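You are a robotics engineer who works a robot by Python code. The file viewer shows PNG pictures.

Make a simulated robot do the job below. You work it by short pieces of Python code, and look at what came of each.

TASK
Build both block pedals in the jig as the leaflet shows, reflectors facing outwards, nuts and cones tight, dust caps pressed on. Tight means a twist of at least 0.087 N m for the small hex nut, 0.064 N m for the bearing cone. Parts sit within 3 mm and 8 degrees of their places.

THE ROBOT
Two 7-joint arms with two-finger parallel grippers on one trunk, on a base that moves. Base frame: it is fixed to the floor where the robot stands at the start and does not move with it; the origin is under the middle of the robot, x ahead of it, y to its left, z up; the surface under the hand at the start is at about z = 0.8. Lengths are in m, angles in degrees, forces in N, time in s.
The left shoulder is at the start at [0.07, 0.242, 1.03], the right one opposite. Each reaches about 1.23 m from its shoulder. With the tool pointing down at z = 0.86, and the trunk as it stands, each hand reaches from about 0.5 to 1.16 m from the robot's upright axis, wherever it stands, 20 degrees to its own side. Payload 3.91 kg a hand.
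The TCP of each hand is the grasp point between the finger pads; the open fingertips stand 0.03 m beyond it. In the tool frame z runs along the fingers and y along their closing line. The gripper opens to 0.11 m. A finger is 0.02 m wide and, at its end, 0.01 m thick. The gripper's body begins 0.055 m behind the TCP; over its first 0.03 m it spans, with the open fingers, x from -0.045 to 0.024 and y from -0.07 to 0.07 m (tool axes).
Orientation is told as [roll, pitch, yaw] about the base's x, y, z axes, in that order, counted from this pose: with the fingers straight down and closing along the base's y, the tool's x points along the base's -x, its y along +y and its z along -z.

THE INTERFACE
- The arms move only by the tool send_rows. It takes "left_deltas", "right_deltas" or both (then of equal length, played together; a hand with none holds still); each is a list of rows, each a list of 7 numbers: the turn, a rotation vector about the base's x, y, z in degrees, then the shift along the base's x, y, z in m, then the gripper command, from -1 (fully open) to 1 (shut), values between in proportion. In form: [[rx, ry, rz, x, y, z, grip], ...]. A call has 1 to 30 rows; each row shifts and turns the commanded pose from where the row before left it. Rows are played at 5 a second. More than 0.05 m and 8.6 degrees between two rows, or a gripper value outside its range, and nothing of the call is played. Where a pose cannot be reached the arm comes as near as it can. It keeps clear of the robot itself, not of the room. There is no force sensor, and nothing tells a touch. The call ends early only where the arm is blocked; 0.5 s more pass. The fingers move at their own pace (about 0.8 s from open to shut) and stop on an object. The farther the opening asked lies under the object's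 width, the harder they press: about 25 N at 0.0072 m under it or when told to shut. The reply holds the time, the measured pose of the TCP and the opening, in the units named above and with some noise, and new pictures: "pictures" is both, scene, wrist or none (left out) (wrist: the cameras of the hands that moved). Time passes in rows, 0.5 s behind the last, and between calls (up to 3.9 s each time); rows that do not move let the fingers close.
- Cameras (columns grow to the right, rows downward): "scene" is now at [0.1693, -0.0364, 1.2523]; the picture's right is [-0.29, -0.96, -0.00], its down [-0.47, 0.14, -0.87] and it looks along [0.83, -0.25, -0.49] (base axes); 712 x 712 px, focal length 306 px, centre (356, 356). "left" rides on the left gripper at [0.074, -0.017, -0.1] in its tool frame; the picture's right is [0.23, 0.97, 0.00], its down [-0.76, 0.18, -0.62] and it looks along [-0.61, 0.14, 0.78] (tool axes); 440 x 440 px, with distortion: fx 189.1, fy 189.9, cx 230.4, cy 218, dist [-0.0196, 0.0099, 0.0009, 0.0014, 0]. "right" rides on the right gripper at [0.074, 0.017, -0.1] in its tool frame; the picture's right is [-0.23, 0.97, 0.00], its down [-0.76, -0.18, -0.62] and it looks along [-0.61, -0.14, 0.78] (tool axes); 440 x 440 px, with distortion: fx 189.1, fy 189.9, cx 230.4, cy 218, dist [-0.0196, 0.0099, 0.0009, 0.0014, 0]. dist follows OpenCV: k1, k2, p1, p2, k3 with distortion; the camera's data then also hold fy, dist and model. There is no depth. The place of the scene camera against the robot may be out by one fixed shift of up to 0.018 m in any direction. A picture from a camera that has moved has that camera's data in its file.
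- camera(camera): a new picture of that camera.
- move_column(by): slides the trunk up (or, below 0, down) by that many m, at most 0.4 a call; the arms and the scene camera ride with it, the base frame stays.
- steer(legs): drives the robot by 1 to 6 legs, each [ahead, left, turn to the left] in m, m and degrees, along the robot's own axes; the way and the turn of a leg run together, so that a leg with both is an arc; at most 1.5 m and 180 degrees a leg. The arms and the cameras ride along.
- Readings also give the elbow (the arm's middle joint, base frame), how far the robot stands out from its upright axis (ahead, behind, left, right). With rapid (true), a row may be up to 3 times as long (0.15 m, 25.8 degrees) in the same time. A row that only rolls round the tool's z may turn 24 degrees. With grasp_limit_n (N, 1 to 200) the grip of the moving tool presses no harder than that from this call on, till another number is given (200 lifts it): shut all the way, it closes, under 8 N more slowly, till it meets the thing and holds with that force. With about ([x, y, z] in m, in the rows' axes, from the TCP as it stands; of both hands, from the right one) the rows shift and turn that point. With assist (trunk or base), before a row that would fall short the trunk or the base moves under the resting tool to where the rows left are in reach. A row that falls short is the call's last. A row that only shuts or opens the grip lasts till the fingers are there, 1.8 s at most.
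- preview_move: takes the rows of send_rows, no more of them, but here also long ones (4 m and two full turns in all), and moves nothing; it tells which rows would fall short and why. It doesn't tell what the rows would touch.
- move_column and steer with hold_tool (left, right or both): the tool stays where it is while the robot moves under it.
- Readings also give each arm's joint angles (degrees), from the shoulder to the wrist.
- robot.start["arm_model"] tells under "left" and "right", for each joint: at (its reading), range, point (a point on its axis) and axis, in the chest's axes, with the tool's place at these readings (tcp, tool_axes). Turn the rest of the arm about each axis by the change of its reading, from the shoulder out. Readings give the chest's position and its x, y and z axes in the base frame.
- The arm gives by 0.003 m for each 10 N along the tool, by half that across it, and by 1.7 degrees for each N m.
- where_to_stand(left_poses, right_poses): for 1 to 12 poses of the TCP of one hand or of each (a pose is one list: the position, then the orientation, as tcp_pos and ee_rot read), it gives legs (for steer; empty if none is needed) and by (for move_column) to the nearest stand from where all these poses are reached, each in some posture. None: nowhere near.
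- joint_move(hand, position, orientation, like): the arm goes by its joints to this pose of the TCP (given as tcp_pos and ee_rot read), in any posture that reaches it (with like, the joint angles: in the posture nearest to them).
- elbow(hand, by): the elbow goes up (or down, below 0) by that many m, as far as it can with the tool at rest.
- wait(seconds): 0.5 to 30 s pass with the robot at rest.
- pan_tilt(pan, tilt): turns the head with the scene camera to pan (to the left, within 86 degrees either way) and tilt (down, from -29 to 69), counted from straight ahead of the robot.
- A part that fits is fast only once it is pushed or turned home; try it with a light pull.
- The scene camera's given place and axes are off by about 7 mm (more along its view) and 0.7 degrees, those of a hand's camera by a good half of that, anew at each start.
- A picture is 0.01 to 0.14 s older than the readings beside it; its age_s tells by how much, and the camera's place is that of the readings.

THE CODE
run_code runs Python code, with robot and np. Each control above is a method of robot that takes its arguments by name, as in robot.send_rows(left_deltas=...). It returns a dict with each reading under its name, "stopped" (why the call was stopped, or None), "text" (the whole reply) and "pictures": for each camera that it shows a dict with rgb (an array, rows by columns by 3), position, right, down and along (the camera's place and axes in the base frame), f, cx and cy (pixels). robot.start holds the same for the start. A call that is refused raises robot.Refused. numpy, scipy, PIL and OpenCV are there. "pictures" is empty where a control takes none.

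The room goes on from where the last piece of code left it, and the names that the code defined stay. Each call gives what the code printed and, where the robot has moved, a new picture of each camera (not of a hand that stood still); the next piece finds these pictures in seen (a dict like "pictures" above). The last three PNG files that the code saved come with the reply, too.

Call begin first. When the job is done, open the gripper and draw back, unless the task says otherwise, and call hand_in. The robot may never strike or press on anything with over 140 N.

Request:
begin()

```text
The code runs in /workdir/runs/start0.
time: 0.0
left_tcp_pos: [0.6827, 0.0994, 1.0855]
left_ee_rot: [0.1, 0.0, -0.1]
left_opening: 0.1097
left_joint angles: [92.0, 35.4, -63.6, 108.6, -79.3, 115.2, -104.0]
left_elbow: [0.5306, 0.5277, 1.0631]
right_tcp_pos: [0.6739, -0.6073, 1.0555]
right_ee_rot: [0.1, 0.0, 0.1]
right_opening: 0.1099
right_joint angles: [-16.6, 117.3, 19.1, 99.3, 115.6, -86.0, 17.1]
right_elbow: [0.1784, -0.7164, 1.2679]
trunk travel left (down, up): [-0.475, 0.465]
robot x, y, heading: [0.0003, 0.0029, -0.2]
stands out: [0.738, 0.27, 0.617, 0.813]
chest position: [0.0087, -0.0034, 1.0277]
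chest axes: [[1.0, 0.0, -0.0084], [0.0, 1.0, 0.0026], [0.0084, -0.0026, 1.0]]
head pan, tilt: [-16.9, 28.9]
at 0 s; pictures: scene, right, left
```

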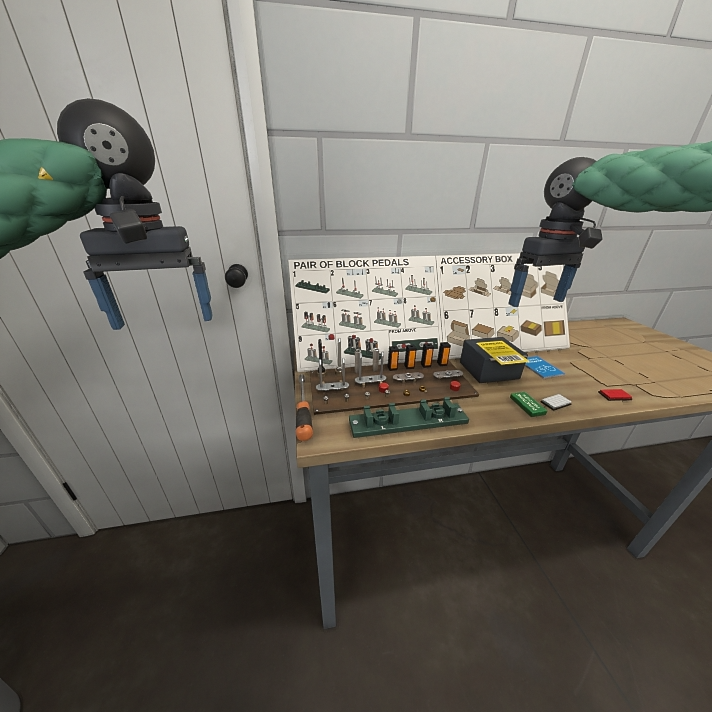

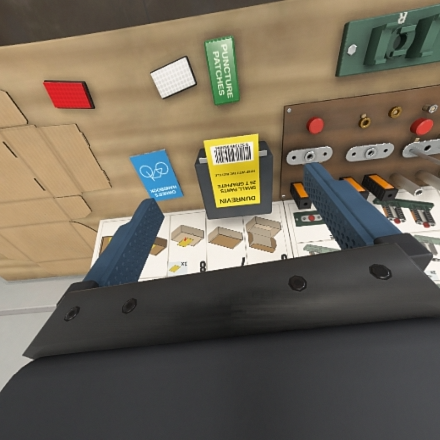

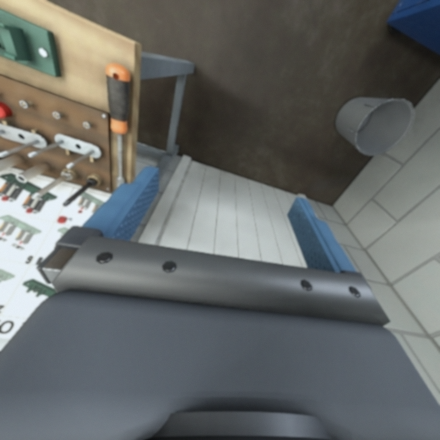

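```python
import numpy as np, cv2, os
from PIL import Image
s=robot.start
for k,v in s.items():
    if k=='pictures':
        for c,p in v.items():
            print(c,{kk:(vv if kk!='rgb' else vv.shape) for kk,vv in p.items()})
    elif k!='text': print(k,v)
im=s['pictures']['scene']['rgb']
Image.fromarray(im[240:460,280:580]).resize((1500,1100),Image.LANCZOS).save('a.png')
print(os.getcwd(), os.listdir('.'))
```

```text
stopped None
time 0.0
left_tcp_pos [0.6827, 0.0994, 1.0855]
left_ee_rot [0.1, 0.0, -0.1]
left_opening 0.1097
left_joint angles [92.0, 35.4, -63.6, 108.6, -79.3, 115.2, -104.0]
left_elbow [0.5306, 0.5277, 1.0631]
right_tcp_pos [0.6739, -0.6073, 1.0555]
right_ee_rot [0.1, 0.0, 0.1]
right_opening 0.1099
right_joint angles [-16.6, 117.3, 19.1, 99.3, 115.6, -86.0, 17.1]
right_elbow [0.1784, -0.7164, 1.2679]
trunk travel left (down, up) [-0.475, 0.465]
robot x, y, heading [0.0003, 0.0029, -0.2]
stands out [0.738, 0.27, 0.617, 0.813]
chest position [0.0087, -0.0034, 1.0277]
chest axes [[1.0, 0.0, -0.0084], [0.0, 1.0, 0.0026], [0.0084, -0.0026, 1.0]]
head pan, tilt [-16.9, 28.9]
scene {'position': array([ 0.1693, -0.0364,  1.2523]), 'right': array([-2.912e-01, -9.567e-01, -1.000e-04]), 'down': array([-0.4702,  0.1432, -0.8709]), 'along': array([ 0.8331, -0.2536, -0.4915]), 'f': 305.5, 'cx': 356.0, 'cy': 356.0, 'age_s': 0.029, 'rgb': (712, 712, 3)}
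right {'position': array([ 0.6005, -0.59  ,  1.1553]), 'right': array([2.265e-01, 9.740e-01, 2.000e-04]), 'down': array([ 0.7623, -0.1773,  0.6224]), 'along': array([ 0.6063, -0.1408, -0.7827]), 'f': 189.1, 'cx': 230.4, 'cy': 218.0, 'fy': 189.9, 'dist': array([-0.0196,  0.0099,  0.0009,  0.0014,  0.    ]), 'model': 'radial', 'age_s': 0.035, 'rgb': (440, 440, 3)}
left {'position': array([0.6099, 0.0816, 1.1878]), 'right': array([-2.263e-01,  9.740e-01,  4.000e-04]), 'down': array([0.7627, 0.177 , 0.622 ]), 'along': array([ 0.6058,  0.1411, -0.783 ]), 'f': 189.1, 'cx': 230.4, 'cy': 218.0, 'fy': 189.9, 'dist': array([-0.0196,  0.0099,  0.0009,  0.0014,  0.    ]), 'model': 'radial', 'age_s': 0.051, 'rgb': (440, 440, 3)}
arm_model {'left': {'at': [91.98, 35.35, -63.6, 108.62, -79.31, 115.23, -104.02], 'range': [[-66.0, 170.0], [-23.0, 147.0], [-147.0, 147.0], [2.0, 144.0], [-164.0, 164.0], [-115.0, 115.0], [-172.0, 172.0]], 'point': [[0.0613, 0.1586, 0.0008], [0.0613, 0.2452, 0.0006], [0.1936, 0.3391, 0.0061], [0.5205, 0.5311, 0.0361], [0.589, 0.4028, 0.1121], [0.6611, 0.1055, 0.2591], [0.662, 0.1053, 0.2041]], 'axis': [[0.0, -1.0, 0.0026], [-0.0429, 0.0026, 0.9991], [-0.8149, -0.5787, -0.0335], [0.2955, -0.365, -0.8829], [-0.2123, 0.8759, -0.4332], [0.9701, 0.2423, 0.0145], [-0.016, 0.0041, 0.9999]], 'slides': [False, False, False, False, False, False, False], 'tcp': [0.6641, 0.1047, 0.0691], 'tool_axes': [[-0.9999, 0.0, -0.016], [0.0, 1.0, -0.0041], [0.016, -0.0041, -0.9999]]}, 'right': {'at': [-16.61, 117.3, 19.12, 99.34, 115.59, -86.01, 17.05], 'range': [[-66.0, 170.0], [-23.0, 147.0], [-147.0, 147.0], [2.0, 144.0], [-164.0, 164.0], [-115.0, 115.0], [-172.0, 172.0]], 'point': [[0.0613, -0.1532, 0.0017], [0.0613, -0.2398, 0.0019], [0.082, -0.3838, 0.0737], [0.1669, -0.7142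, 0.242], [0.33, -0.6991, 0.2495], [0.6541, -0.5998, 0.2308], [0.655, -0.6001, 0.1758]], 'axis': [[0.0, -1.0, 0.0026], [-0.9607, 0.0007, 0.2778], [0.1274, -0.8875, 0.4429], [-0.0815, 0.4357, 0.8964], [0.9547, 0.2923, -0.0553], [0.2933, -0.956, 0.0095], [0.0165, -0.0049, -0.9999]], 'slides': [False, False, False, False, False, False, False], 'tcp': [0.6573, -0.6008, 0.0408], 'tool_axes': [[-0.9999, -0.0002, -0.0165], [-0.0001, 1.0, -0.0049], [0.0165, -0.0049, -0.9999]]}}
/workdir/runs/start0 ['now.json', '.link', '.new', 'a.png', '.mark', '.shown', 'printed.txt', 'pics']
at 0 s; pictures: a.png
```

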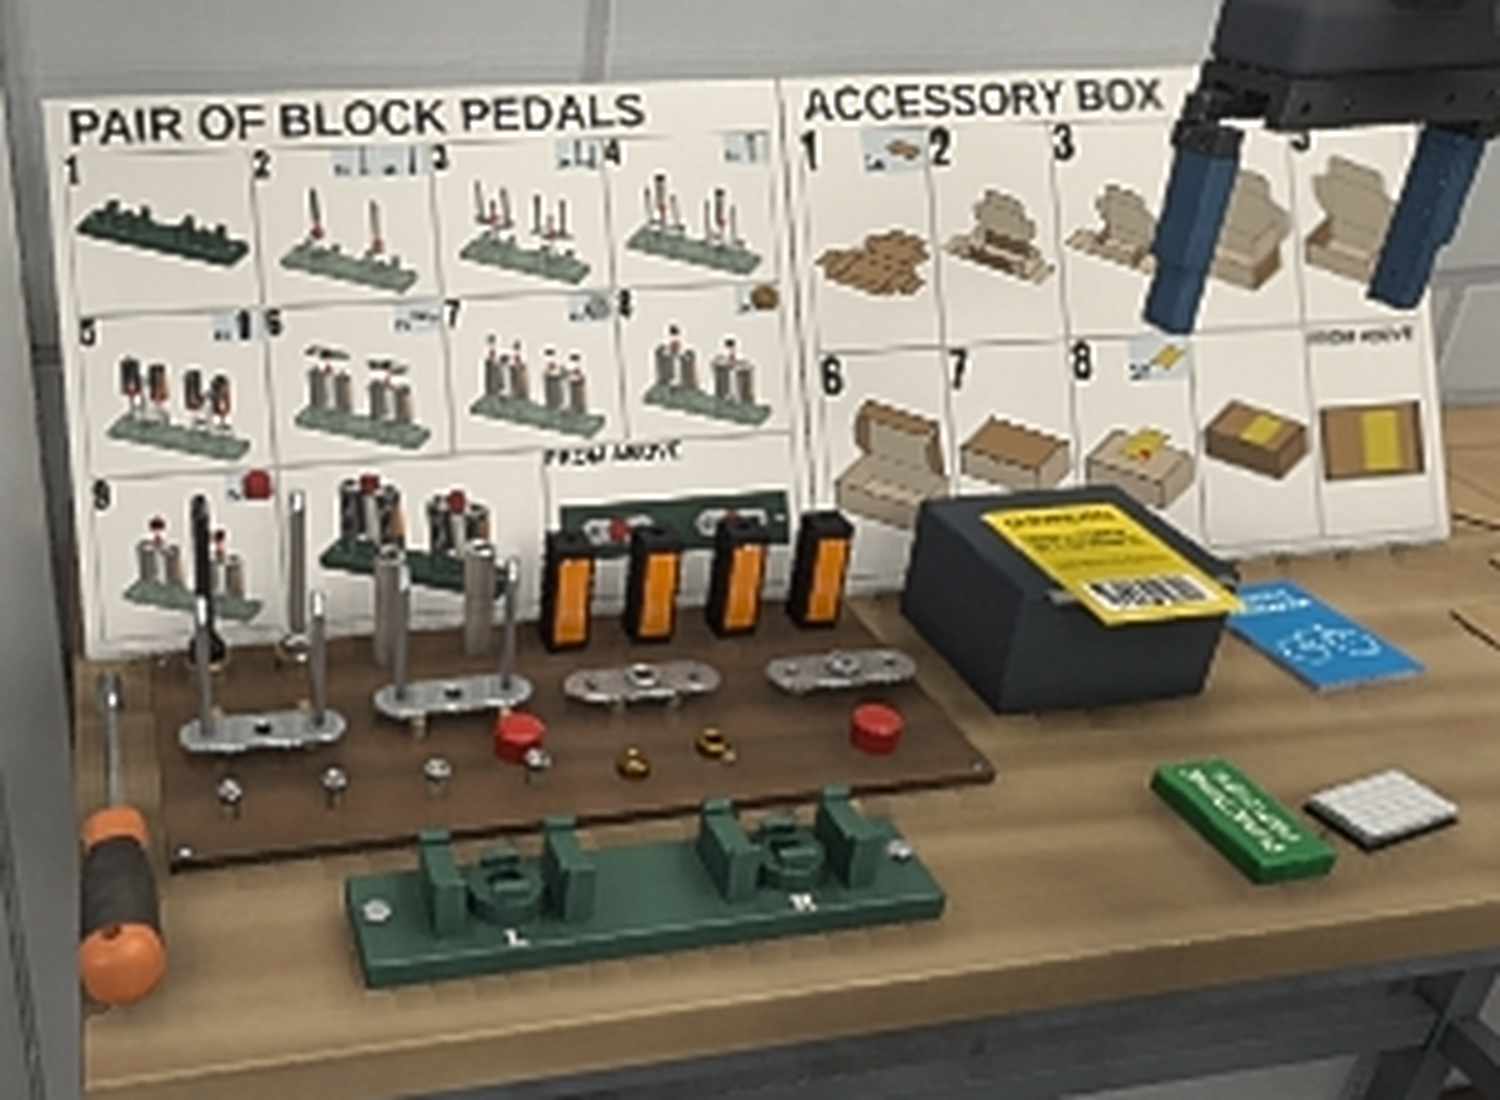

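```python
import time
lib = r'''
import numpy as np, cv2, time, datetime
from PIL import Image, ImageDraw
from scipy.spatial.transform import Rotation as Rot
R0=np.diag([-1.,1,-1])
def rpy2R(r): return Rot.from_euler('xyz',r,degrees=True).as_matrix()@R0
def R2rpy(R): return Rot.from_matrix(R@R0).as_euler('xyz',degrees=True)
def Rv(v): return Rot.from_rotvec(np.radians(v)).as_matrix()
def camR(p):
    M=np.array([p['right'],p['down'],p['along']]).T
    u,_,vt=np.linalg.svd(M); return u@vt
def camK(p): return np.array([[p['f'],0,p['cx']],[0,p.get('fy',p['f']),p['cy']],[0,0,1.]])
def camD(p): return np.array(p.get('dist',np.zeros(5)),float)
def proj(p,X):
    X=np.atleast_2d(np.array(X,float)); c=(X-p['position'])@camR(p)
    x=c[:,0]/c[:,2]; y=c[:,1]/c[:,2]; k1,k2,p1,p2,k3=camD(p); r2=x*x+y*y
    f=1+k1*r2+k2*r2*r2+k3*r2**3
    xd=x*f+2*p1*x*y+p2*(r2+2*x*x); yd=y*f+p1*(r2+2*y*y)+2*p2*x*y
    K=camK(p); return np.stack([K[0,0]*xd+K[0,2],K[1,1]*yd+K[1,2]],1)
def ray(p,uv):
    n=cv2.undistortPoints(np.array(uv,float).reshape(-1,1,2),camK(p),camD(p)).reshape(-1,2)
    d=np.c_[n,np.ones(len(n))]@camR(p).T
    return d/np.linalg.norm(d,axis=1,keepdims=True)
def hit(p,uv,z):
    d=ray(p,uv); t=(z-p['position'][2])/d[:,2]; return (p['position']+d*t[:,None]).squeeze()
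def tri(obs):
    A=np.zeros((3,3));b=np.zeros(3)
    for p,uv in obs:
        d=ray(p,uv)[0]; M=np.eye(3)-np.outer(d,d); A+=M; b+=M@p['position']
    X=np.linalg.solve(A,b)
    return X,[np.round(proj(p,X)[0]-uv,1) for p,uv in obs]
def warp(p,P,interp=cv2.INTER_CUBIC):
    h,w,_=P.shape; uv=proj(p,P.reshape(-1,3)).reshape(h,w,2).astype(np.float32)
    return cv2.remap(p['rgb'],uv[...,0],uv[...,1],interp)
def planeview(p,o,ex,ey,w,h,res):
    u,v=np.meshgrid(np.arange(int(w/res))*res,np.arange(int(h/res))*res)
    return warp(p,np.array(o)+u[...,None]*np.array(ex)+v[...,None]*np.array(ey))
def save(im,name='a.png'): Image.fromarray(np.ascontiguousarray(im)).save(name)
def crop(p,x0,y0,x1,y1,s=5,name=None,grid=10):
    im=p['rgb'] if isinstance(p,dict) else p
    c=cv2.resize(im[y0:y1,x0:x1],None,fx=s,fy=s,interpolation=cv2.INTER_CUBIC)
    if grid:
        for x in range((x0//grid+1)*grid,x1,grid):
            X=int((x-x0+.5)*s); cv2.line(c,(X,0),(X,8),(255,255,0),1)
            if x%(2*grid)==0: cv2.putText(c,str(x),(X-12,20),0,.4,(255,255,0),1)
        for y in range((y0//grid+1)*grid,y1,grid):
            Y=int((y-y0+.5)*s); cv2.line(c,(0,Y),(8,Y),(255,255,0),1)
            if y%(2*grid)==0: cv2.putText(c,str(y),(10,Y+4),0,.4,(255,255,0),1)
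    if name: save(c,name)
    return c
'''
open('lib.py','w').write(lib); exec(lib)
np.set_printoptions(precision=4,suppress=True,linewidth=160)
P0=s['pictures']
sc=P0['scene']
for n,uv in dict(jigL=(381,420),jigR=(438,412),board_fl=(314,414),board_fr=(479,396),leaf_bl=(297,372),leaf_br=(570,348),tab_fl=(297,459),tab_fr=(711,397),box_fl=(481,382)).items():
    print(n,hit(sc,uv,0.8))
```

```text
jigL [ 0.6463 -0.239   0.8   ]
jigR [ 0.6338 -0.3727  0.8   ]
board_fl [ 0.7091 -0.1017  0.8   ]
board_fr [ 0.658  -0.4995  0.8   ]
leaf_bl [ 0.8975 -0.088   0.8   ]
leaf_br [ 0.7882 -0.9313  0.8   ]
tab_fl [ 0.5903 -0.0482  0.8   ]
tab_fr [ 0.4901 -1.0369  0.8   ]
box_fl [ 0.7082 -0.5424  0.8   ]
at 0 s; pictures: none, as the robot has not moved
```

```python
lib2=r'''
ST={'r':None}
def upd(r):
    ST['r']=r
    if r.get('stopped'): print('STOPPED:',r['stopped'])
    return r
def pose(h,r=None):
    r=r or ST['r']; return np.array(r[h+'_tcp_pos']),rpy2R(r[h+'_ee_rot'])
def show(h='right',r=None):
    r=r or ST['r']; print(h,r[h+'_tcp_pos'],r[h+'_ee_rot'],'open',r[h+'_opening'],'j',r[h+'_joint angles'],'t',r['time'])
def cam(c):
    r=robot.camera(camera=c); p=r['pictures'][c]; return p
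def look_view(p,target,fov_w,W=1400,H=1000,up=(0,0,1)):
    a=np.array(target)-p['position']; D=np.linalg.norm(a); a/=D
    r=np.cross(a,up); r/=np.linalg.norm(r); d=np.cross(a,r); res=fov_w/W
    u,v=np.meshgrid((np.arange(W)-W/2)*res,(np.arange(H)-H/2)*res)
    return warp(p,np.array(target)+u[...,None]*r+v[...,None]*d)
'''
open('lib2.py','w').write(lib2); exec(lib2)
r=upd(robot.pan_tilt(pan=12,tilt=48))
print(r['text'])
p=r['pictures']['scene']
save(look_view(p,[0.9,-0.29,0.93],0.5),'a.png')
```

```text
time: 1.3
left_tcp_pos: [0.6834, 0.0998, 1.0875]
left_ee_rot: [0.1, 0.1, -0.1]
left_opening: 0.1097
left_joint angles: [92.0, 35.3, -63.6, 108.5, -79.3, 115.3, -104.1]
left_elbow: [0.5266, 0.5303, 1.0615]
right_tcp_pos: [0.674, -0.607, 1.0555]
right_ee_rot: [0.2, 0.1, 0.1]
right_opening: 0.1099
right_joint angles: [-16.7, 117.3, 19.2, 99.3, 115.7, -86.0, 17.0]
right_elbow: [0.1784, -0.7164, 1.2679]
trunk travel left (down, up): [-0.475, 0.465]
robot x, y, heading: [0.0003, 0.0029, -0.2]
stands out: [0.739, 0.27, 0.617, 0.813]
chest position: [0.0087, -0.0034, 1.0277]
chest axes: [[1.0, 0.0, -0.0084], [0.0, 1.0, 0.0026], [0.0084, -0.0026, 1.0]]
head pan, tilt: [11.9, 48.0]
at 1 s; pictures: scene, a.png
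```

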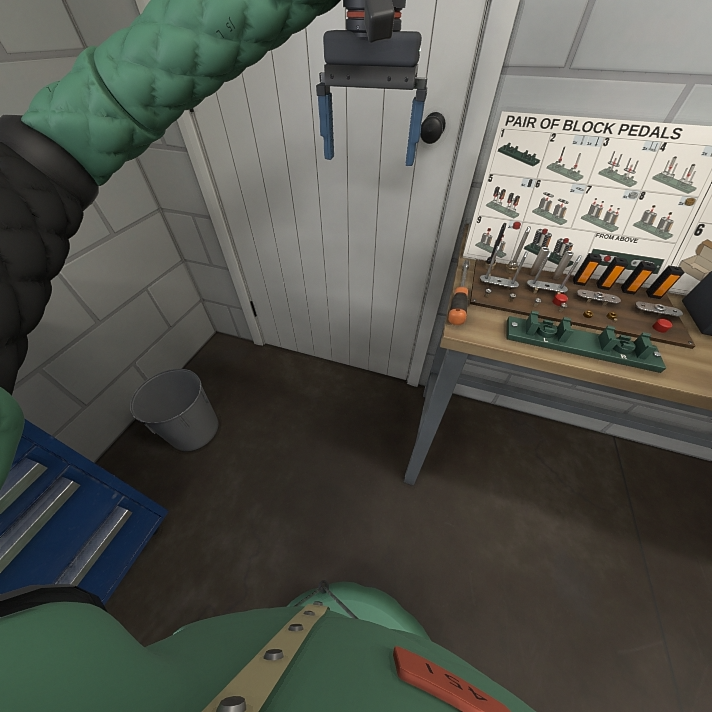

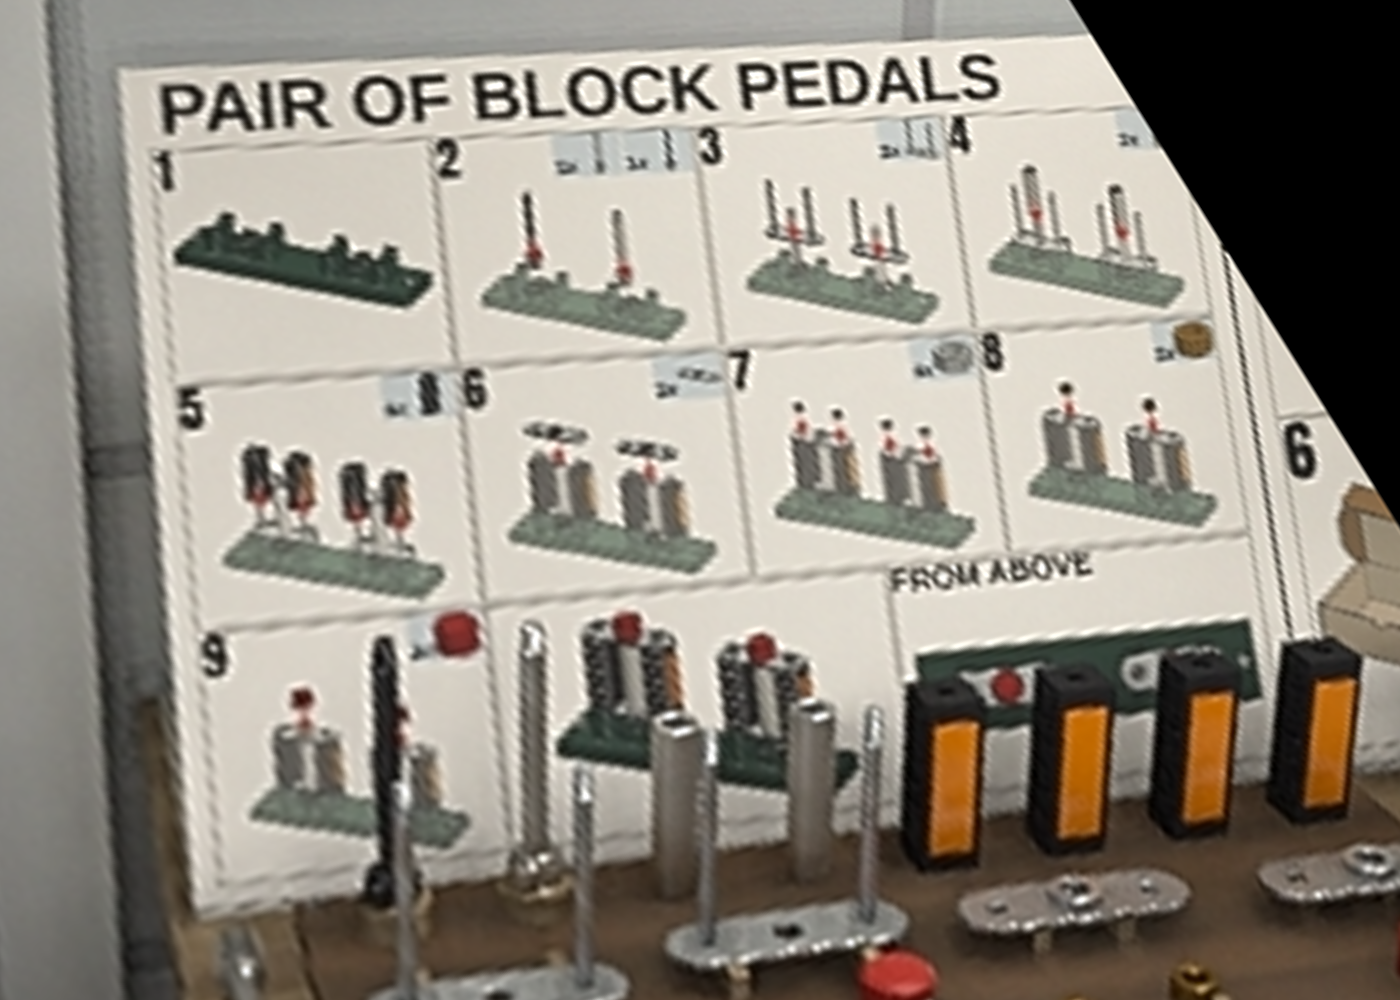

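```python
lib3=r'''
CMD={}; GR={'left':-1.,'right':-1.}
def sync(h): CMD[h]=pose(h)
def g_of(w): return float(np.clip(1-2*w/0.11,-1,1))
def plan(h,pos=None,R=None,grip=None,step=0.03,ang=7.,n=None,start=None):
    p0,Ra=start or CMD[h]
    p1=p0 if pos is None else np.array(pos,float)
    Rb=Ra if R is None else (rpy2R(R) if np.ndim(R)==1 else R)
    rv=np.degrees(Rot.from_matrix(Rb@Ra.T).as_rotvec()); d=p1-p0
    n=n or max(1,int(np.ceil(np.linalg.norm(d)/step-1e-6)),int(np.ceil(np.linalg.norm(rv)/ang-1e-6)))
    g=GR[h] if grip is None else grip
    return [[*(rv/n),*(d/n),g] for _ in range(n)]
def send(h,rows,**kw):
    r=None
    for i in range(0,len(rows),30):
        ch=[[float(x) for x in row] for row in rows[i:i+30]]
        r=upd(robot.send_rows(**{h+'_deltas':ch},**kw))
        p,R=CMD[h]
        for row in ch: p=p+np.array(row[3:6]); R=Rv(row[:3])@R
        CMD[h]=(p,R); GR[h]=ch[-1][6]
        if r.get('stopped'):
            print(r['text']); sync(h); raise RuntimeError('stopped')
    return r
def move(h,pos=None,R=None,grip=None,step=0.03,ang=7.,n=None,hold=0,**kw):
    rows=plan(h,pos,R,grip,step,ang,n); rows+= [[0]*6+[rows[-1][6]]]*hold
    return send(h,rows,**kw)
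def err(h='right'):
    p,R=pose(h); return np.round((p-CMD[h][0])*1000,2),np.round(np.degrees(Rot.from_matrix(R@CMD[h][1].T).as_rotvec()),2)
SHOTS=[]
def shot(c='right',tag=''):
    r=robot.camera(camera=c); p=r['pictures'][c]
    p['tag']=tag; p['cam']=c
    rr=r if 'right_tcp_pos' in r else ST['r']
    for h in ('left','right'): p[h+'_pose']=pose(h,rr); p[h+'_open']=rr[h+'_opening']
    p['cmd']=dict(CMD); p['id']=len(SHOTS); SHOTS.append(p); return p
'''
open('lib3.py','w').write(lib3); exec(lib3)
sync('left'); sync('right')
print(robot.preview_move(right_deltas=plan('right',[0.68,-0.30,1.02],[0,0,-6]))['text'])
r=move('right',[0.68,-0.30,1.02],[0,0,-6],hold=2); show(); print(err())
rr=robot.camera(camera='right'); print(rr['text']); print(rr.keys())
p=shot(); save(crop(p,0,0,440,300,3,grid=20))
```

```text
every row is in reach
right [0.679, -0.2982, 1.0228] [-0.3, -0.1, -5.8] open 0.1099 j [-30.4, 135.7, 34.4, 114.0, 123.5, -71.1, 49.7] t 4.9
(array([-1. ,  1.8,  2.8]), array([-0.31, -0.07,  0.2 ]))
taken
dict_keys(['stopped', 'text', 'taken', 'pictures'])
at 5 s; pictures: scene, right, a.png
```

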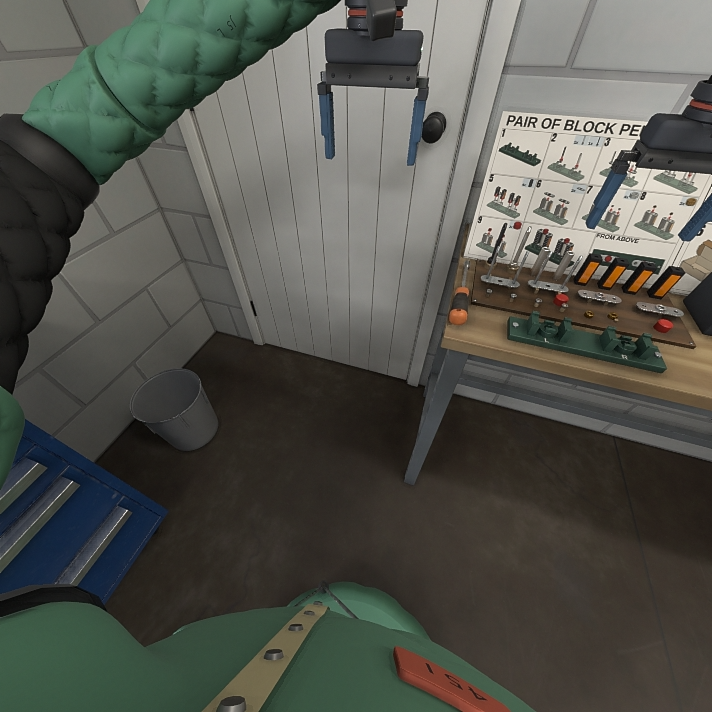

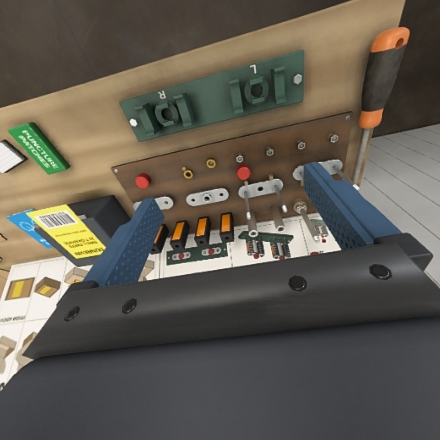

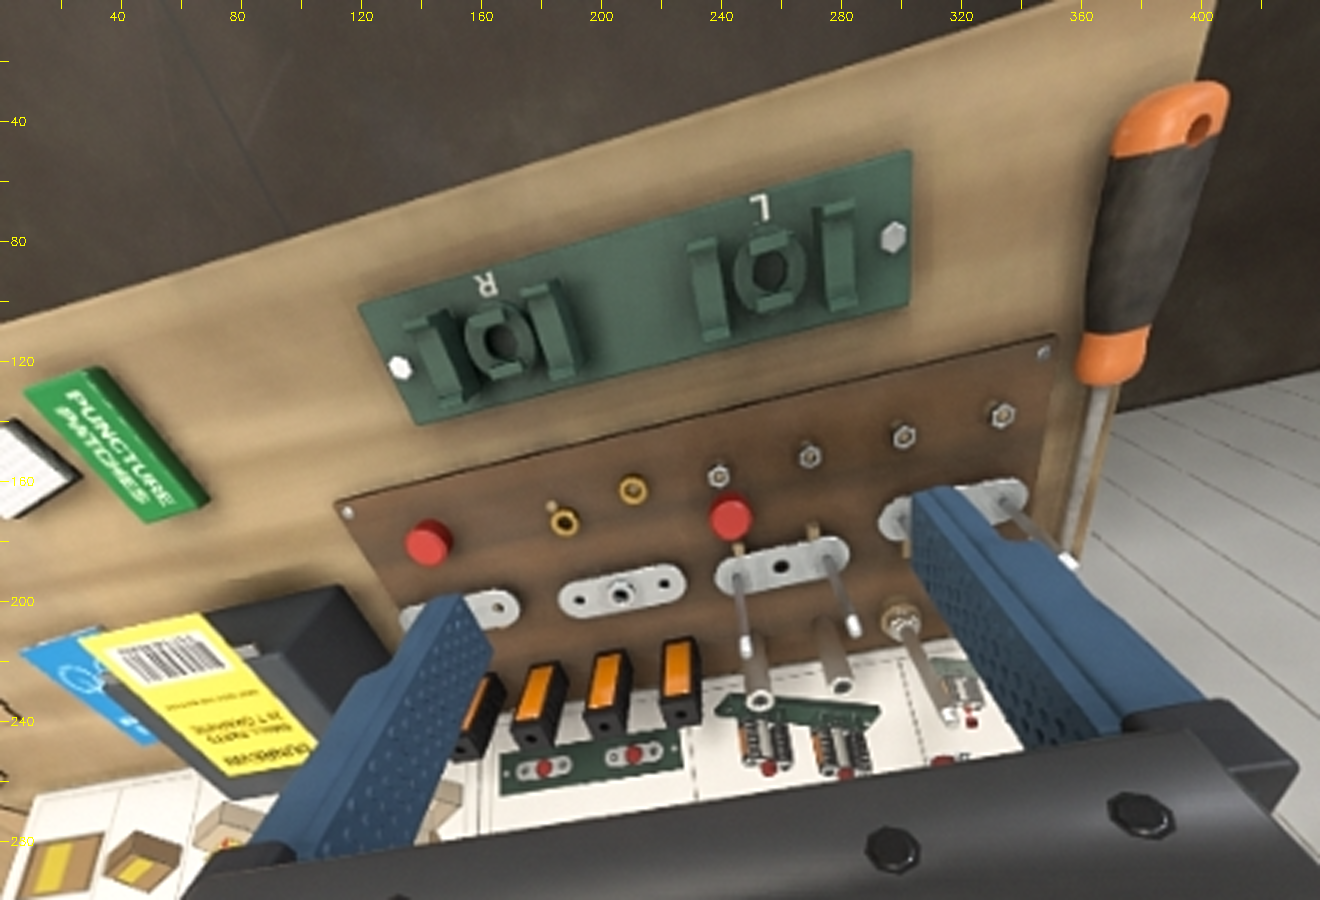

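```python
rows=plan('right',[0.74,-0.29,1.04],[0,-45,-6])
print(robot.preview_move(right_deltas=rows)['text'])
r=move('right',[0.74,-0.29,1.04],[0,-45,-6],hold=3); show(); print(err())
p=shot(); save(crop(p,0,0,440,300,3,grid=20))
```

```text
every row is in reach
right [0.7402, -0.2892, 1.0425] [0.0, -45.1, -6.1] open 0.1099 j [-27.8, 133.9, 32.7, 124.8, 70.5, -51.2, 85.0] t 7.0
(array([0.2, 0.8, 2.5]), array([-0.01, -0.1 , -0.1 ]))
at 7 s; pictures: scene, right, a.png
```

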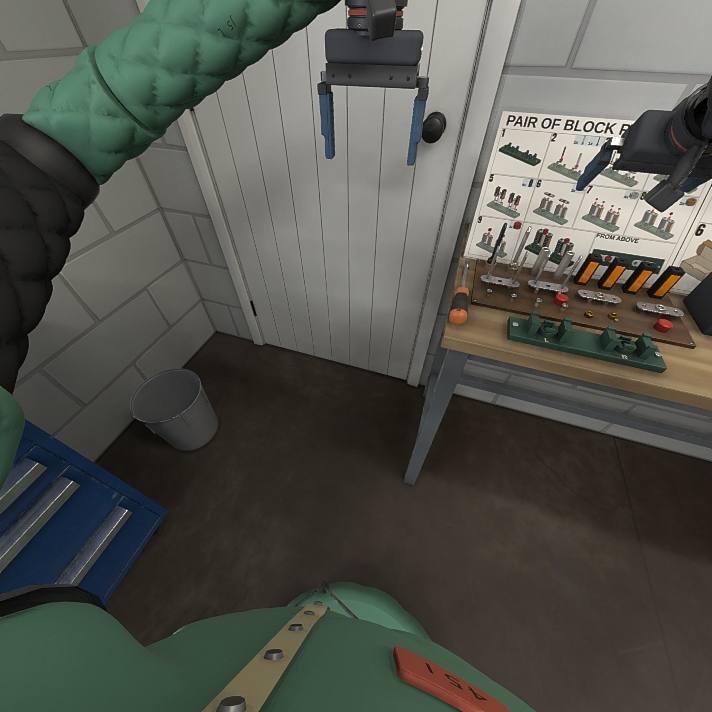

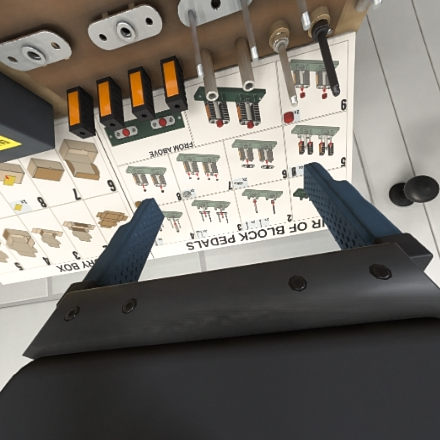

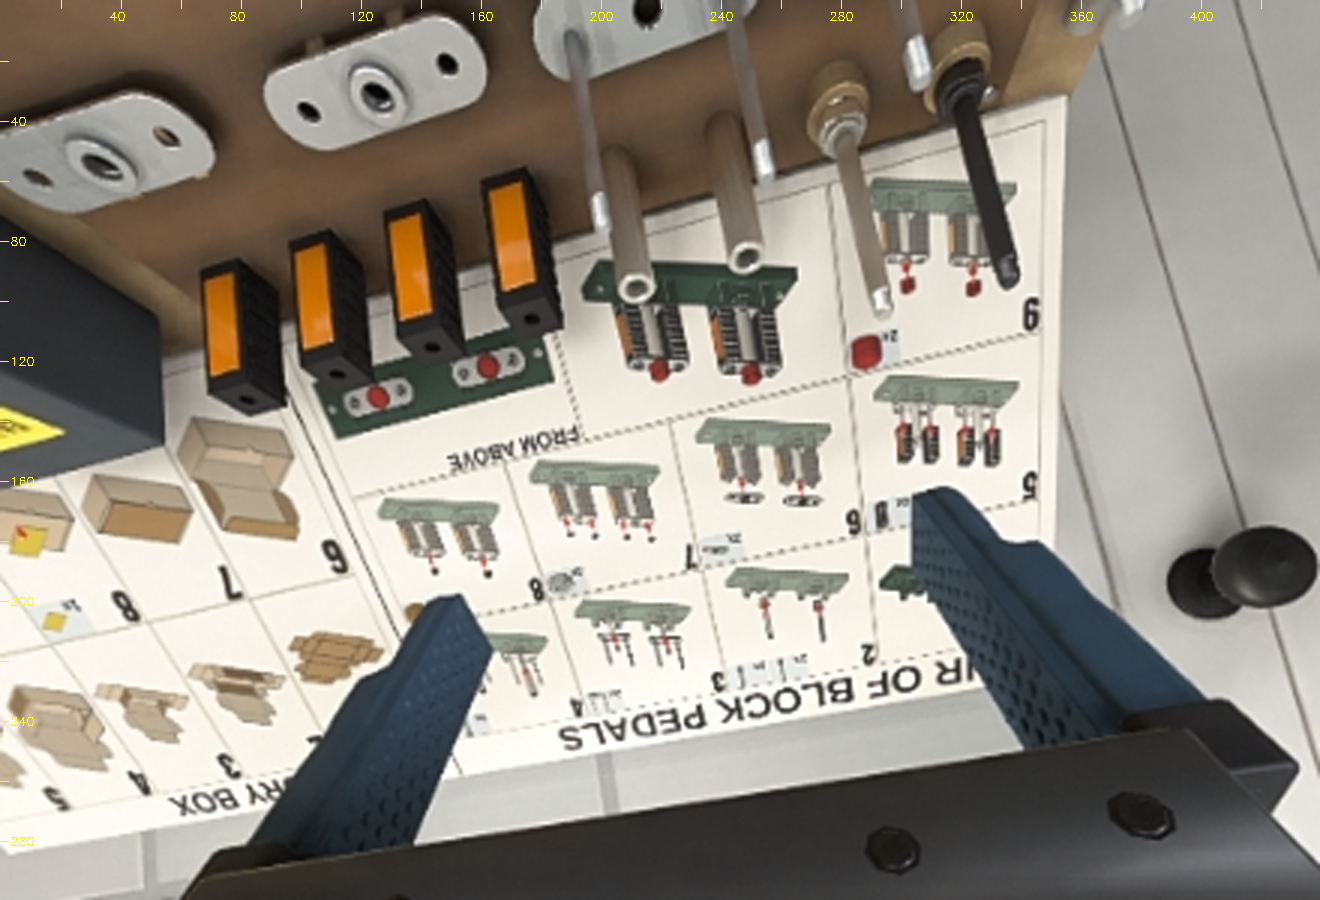

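```python
ps=shot('scene')
a,b=SHOTS[0],SHOTS[1]
print(tri([(a,(210.5,251)),(b,(162,122))]))
print(tri([(a,(181,255.5)),(b,(125.5,132))]))
print(tri([(ps,(517,225)),(b,(288.5,117))]))
print(tri([(ps,(552,163)),(b,(289,217))]))
print(tri([(ps,(590,187)),(b,(230,185))]))
print('tubes',tri([(a,(253,233)),(b,(211.5,95.5))]),tri([(a,(280.5,228)),(b,(248,85))]))
print('spindle',tri([(a,(316.5,239)),(b,(293.5,102))]))
print('rod',tri([(a,(248,217)),(b,(200,74))]))
print('block',tri([(a,(227,237)),(b,(176.5,106))]))
crop(ps,470,100,712,380,5,'a.png')
```

```text
(array([ 0.9011, -0.428 ,  0.8304]), [array([-0.8, -0.5]), array([1.2, 0.6])])
(array([ 0.8853, -0.4943,  0.8377]), [array([-0.9, -0.8]), array([1.7, 0.9])])
(array([ 0.9412, -0.2115,  0.8721]), [array([0.1, 1.2]), array([0.7, 1.5])])
(array([ 0.9393, -0.2366,  1.0228]), [array([ 7.4, -8.2]), array([ 3.1, -9.9])])
(array([ 0.9879, -0.3437,  0.95  ]), [array([-0.6,  1.3]), array([0.3, 1.3])])
tubes (array([ 0.8577, -0.318 ,  0.8528]), [array([-0.7, -0.3]), array([1. , 0.4])]) (array([ 0.8624, -0.2652,  0.8528]), [array([-0.6, -0.1]), array([0.9, 0.2])])
spindle (array([ 0.8662, -0.213 ,  0.8955]), [array([-0.1,  0. ]), array([ 0.2, -0. ])])
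rod (array([ 0.804 , -0.3141,  0.8686]), [array([-0.8, -0.4]), array([1.3, 0.7])])
block (array([ 0.8384, -0.3648,  0.8665]), [array([-0.9, -0.6]), array([1.5, 0.8])])
at 7 s; pictures: a.png
```

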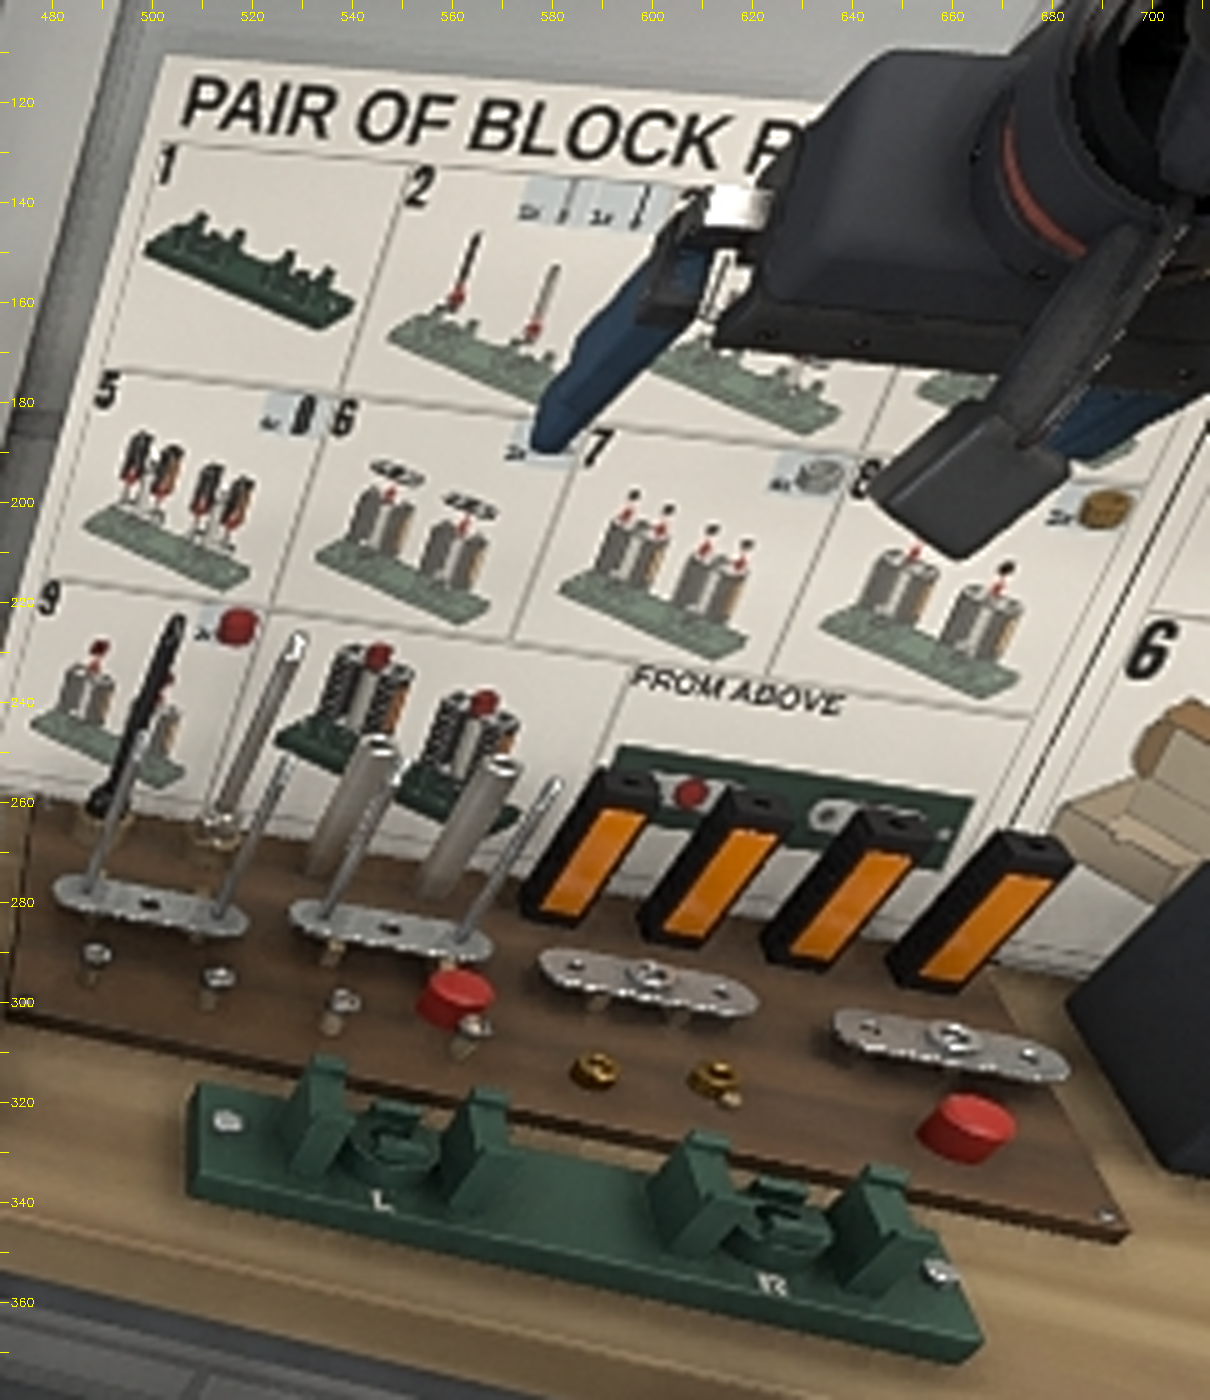

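```python
for y in (-0.40,-0.32,-0.24):
    r=move('right',[0.83,y,1.02],[0,-45,-6],hold=3); show(); print(err())
    p=shot(tag='leaf')
sift=cv2.SIFT_create(contrastThreshold=0.02)
def gmask():
    m=np.ones((440,440),np.uint8)*255
    cv2.fillPoly(m,[np.array([[0,372],[58,282],[90,268],[140,194],[158,194],[168,216],[143,276],[335,246],[299,190],[299,158],[320,158],[355,182],[382,230],[412,228],[440,255],[440,440],[0,440]])],0)
    return m
GM=gmask()
def feats(p,s=3):
    if 'kp' not in p:
        g=cv2.resize(cv2.cvtColor(p['rgb'],cv2.COLOR_RGB2GRAY),None,fx=s,fy=s,interpolation=cv2.INTER_CUBIC)
        k,d=cv2.SIFT_create(contrastThreshold=0.02,enable_precise_upscale=True).detectAndCompute(g,cv2.resize(GM,None,fx=s,fy=s,interpolation=0))
        p['kp']=(np.array([x.pt for x in k])+.5)/s-.5; p['des']=d
    return p['kp'],p['des']
def match(a,b,ratio=0.75):
    ka,da=feats(a); kb,db=feats(b)
    m=cv2.BFMatcher().knnMatch(da,db,k=2)
    return [(x.queryIdx,x.trainIdx) for x,y in m if x.distance<ratio*y.distance]
a,b=SHOTS[-3],SHOTS[-1]
pts=[]
for a,b in [(SHOTS[-3],SHOTS[-2]),(SHOTS[-2],SHOTS[-1]),(SHOTS[-3],SHOTS[-1])]:
  for i,j in match(a,b):
    X,e=tri([(a,a['kp'][i]),(b,b['kp'][j])])
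    if np.abs(e).max()<1.0 and 0.85<X[0]<1.1 and 0.8<X[2]<1.1: pts.append(X)
pts=np.array(pts); print(len(pts))
keep=np.ones(len(pts),bool)
for th in (0.03,0.015,0.008,0.004,0.003):
    A=np.c_[np.ones(len(pts)),pts[:,1],pts[:,2]]; co=np.linalg.lstsq(A[keep],pts[keep,0],rcond=None)[0]; keep=np.abs(A@co-pts[:,0])<th
print(co,keep.sum(),pts[keep].min(0),pts[keep].max(0))
LC=co
def leafpt(y,z): return np.array([LC[0]+LC[1]*y+LC[2]*z,y,z])
ex=np.array([-LC[1],-1,0]); ex/=np.linalg.norm(ex); ln=np.array([1,-LC[1],-LC[2]]); ln/=np.linalg.norm(ln); ey=np.cross(ln,ex)
print(ex,ey,ln)
save(planeview(SHOTS[-2],leafpt(-0.10,1.06),ex,ey,0.46,0.32,0.0003))
```

```text
right [0.8303, -0.4001, 1.0208] [0.0, -45.1, -6.1] open 0.1099 j [-31.9, 130.2, 28.4, 111.7, 72.7, -43.1, 70.5] t 8.8
(array([ 0.3, -0.1,  0.8]), array([-0.01, -0.1 , -0.1 ]))
right [0.8293, -0.3167, 1.0231] [-0.1, -45.1, -6.1] open 0.1099 j [-36.9, 134.3, 36.1, 113.6, 70.4, -48.2, 78.3] t 10.2
(array([-0.7,  3.3,  3.1]), array([-0.08, -0.09, -0.17]))
right [0.8304, -0.2363, 1.0214] [-0.1, -45.1, -6.1] open 0.1099 j [-44.4, 137.4, 46.9, 113.9, 68.4, -55.7, 83.4] t 11.5
(array([0.4, 3.7, 1.4]), array([-0.08, -0.09, -0.17]))
1332
[0.4382 0.1432 0.5794] 815 [ 0.8579 -0.7173  0.8322] [ 1.0254 -0.1244  1.0701]
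[-0.1417 -0.9899  0.    ] [-0.4925  0.0705 -0.8674] [ 0.8587 -0.123  -0.4975]
at 12 s; pictures: scene, right, a.png
```

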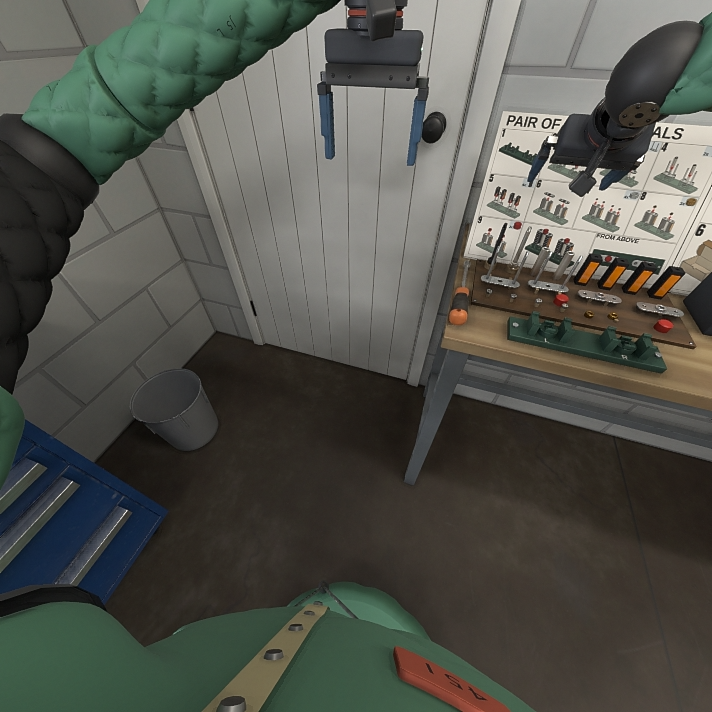

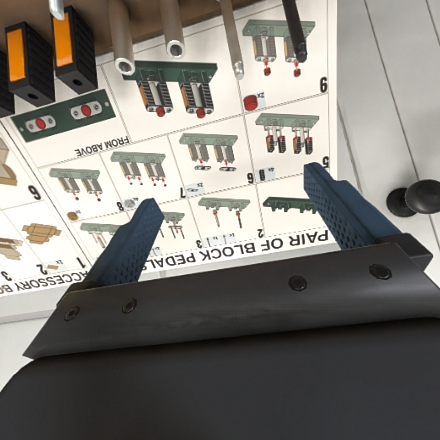

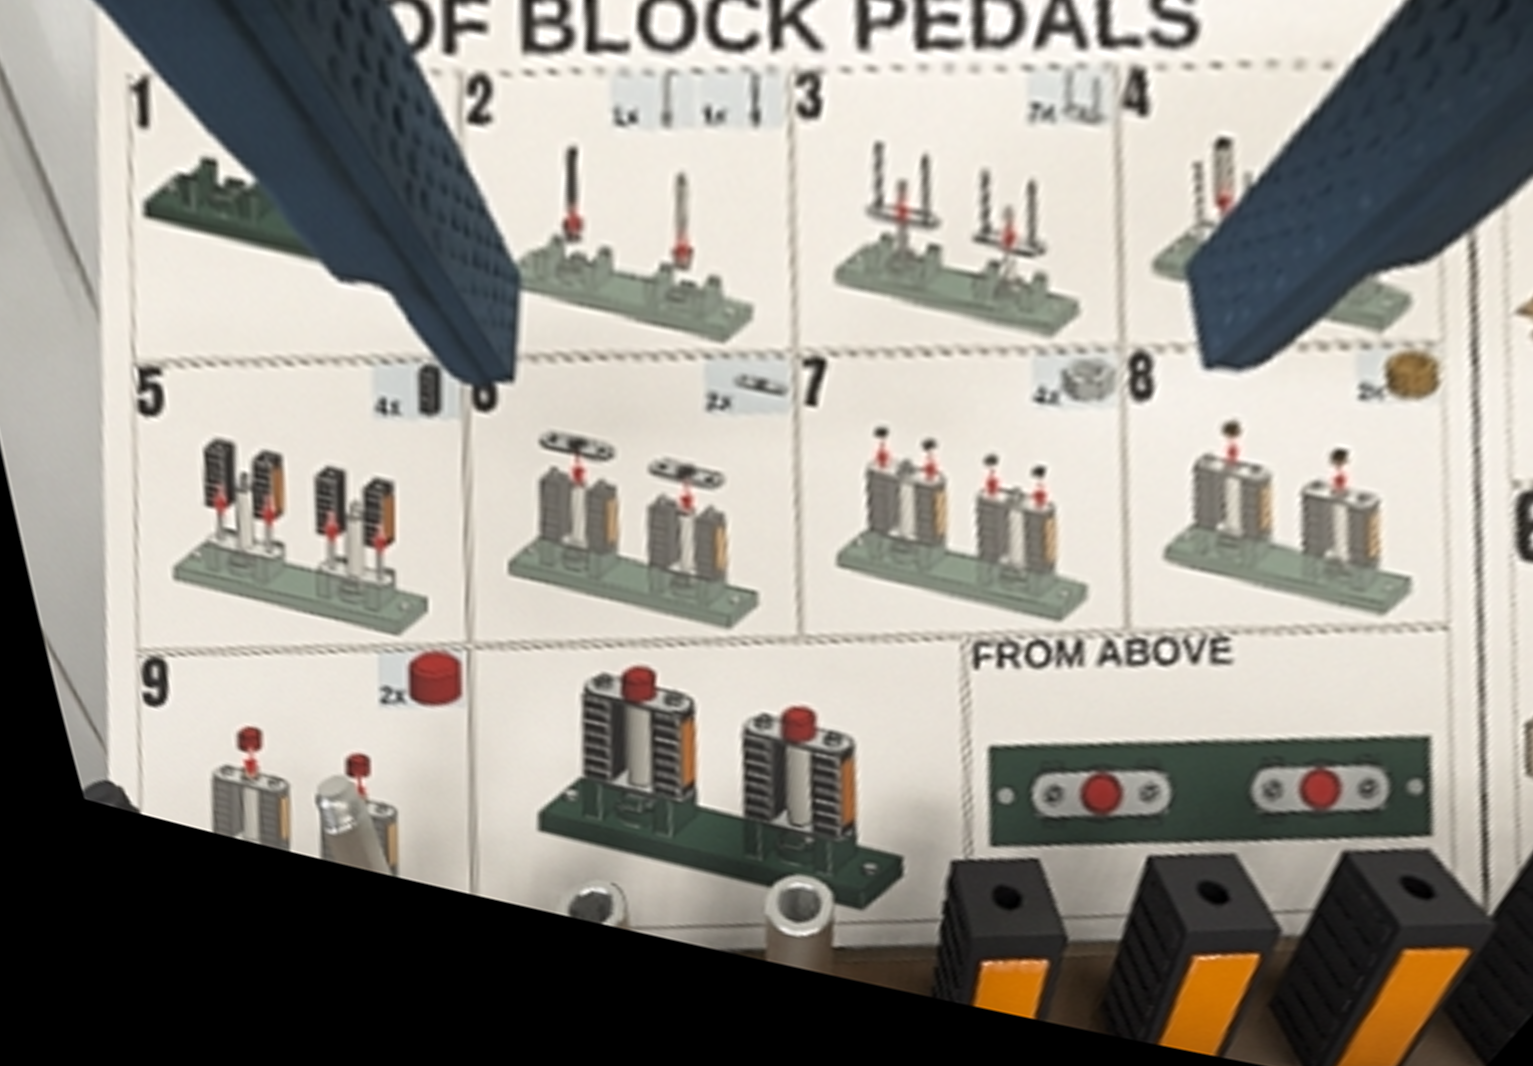

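```python
Rl=rpy2R([0,-52,-8])
def leafview(y,z,gap=0.04):
    tip=leafpt(y,z)-gap*ln
    return tip-0.03*Rl[:,2]
outs=[]
for y,z in [(-0.30,1.02),(-0.28,0.975),(-0.44,0.975)]:
    t=leafview(y,z); print(t)
    r=move('right',t,Rl,hold=3); show(); print(err())
    r=upd(robot.wait(seconds=1)); print(err())
    p=shot(tag='leaf'); outs.append(p)
save(planeview(outs[0],leafpt(-0.18,1.05),ex,ey,0.28,0.19,0.0002),'a.png')
save(planeview(outs[1],leafpt(-0.15,0.98),ex,ey,0.28,0.19,0.0002),'b.png')
save(planeview(outs[2],leafpt(-0.30,0.98),ex,ey,0.28,0.19,0.0002),'c.png')
```

```text
[ 0.9285 -0.2918  1.0584]
right [0.9298, -0.2852, 1.0594] [0.2, -52.3, -8.2] open 0.1099 j [-46.7, 138.9, 46.7, 101.5, 65.1, -50.4, 79.3] t 13.2
(array([1.28, 6.59, 1.03]), array([ 0.08, -0.31, -0.04]))
(array([1.08, 6.49, 1.13]), array([ 0.08, -0.31, -0.04]))
[ 0.9053 -0.2718  1.0134]
right [0.9052, -0.2698, 1.016] [0.2, -52.3, -8.2] open 0.1099 j [-48.2, 138.7, 45.8, 106.2, 59.3, -51.5, 86.4] t 15.2
(array([-0.11,  1.99,  2.63]), array([ 0.08, -0.31, -0.04]))
(array([-0.01,  2.09,  2.53]), array([ 0.08, -0.31, -0.04]))
[ 0.8824 -0.4318  1.0134]
right [0.8813, -0.4296, 1.0144] [0.3, -52.3, -8.2] open 0.1099 j [-43.0, 124.5, 40.0, 106.8, 60.1, -46.0, 72.7] t 18.3
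(array([-1.1 ,  2.19,  1.03]), array([ 0.14, -0.32,  0.04]))
(array([-1.  ,  2.59,  1.13]), array([ 0.14, -0.32,  0.04]))
at 19 s; pictures: scene, right, a.png, b.png, c.png
```

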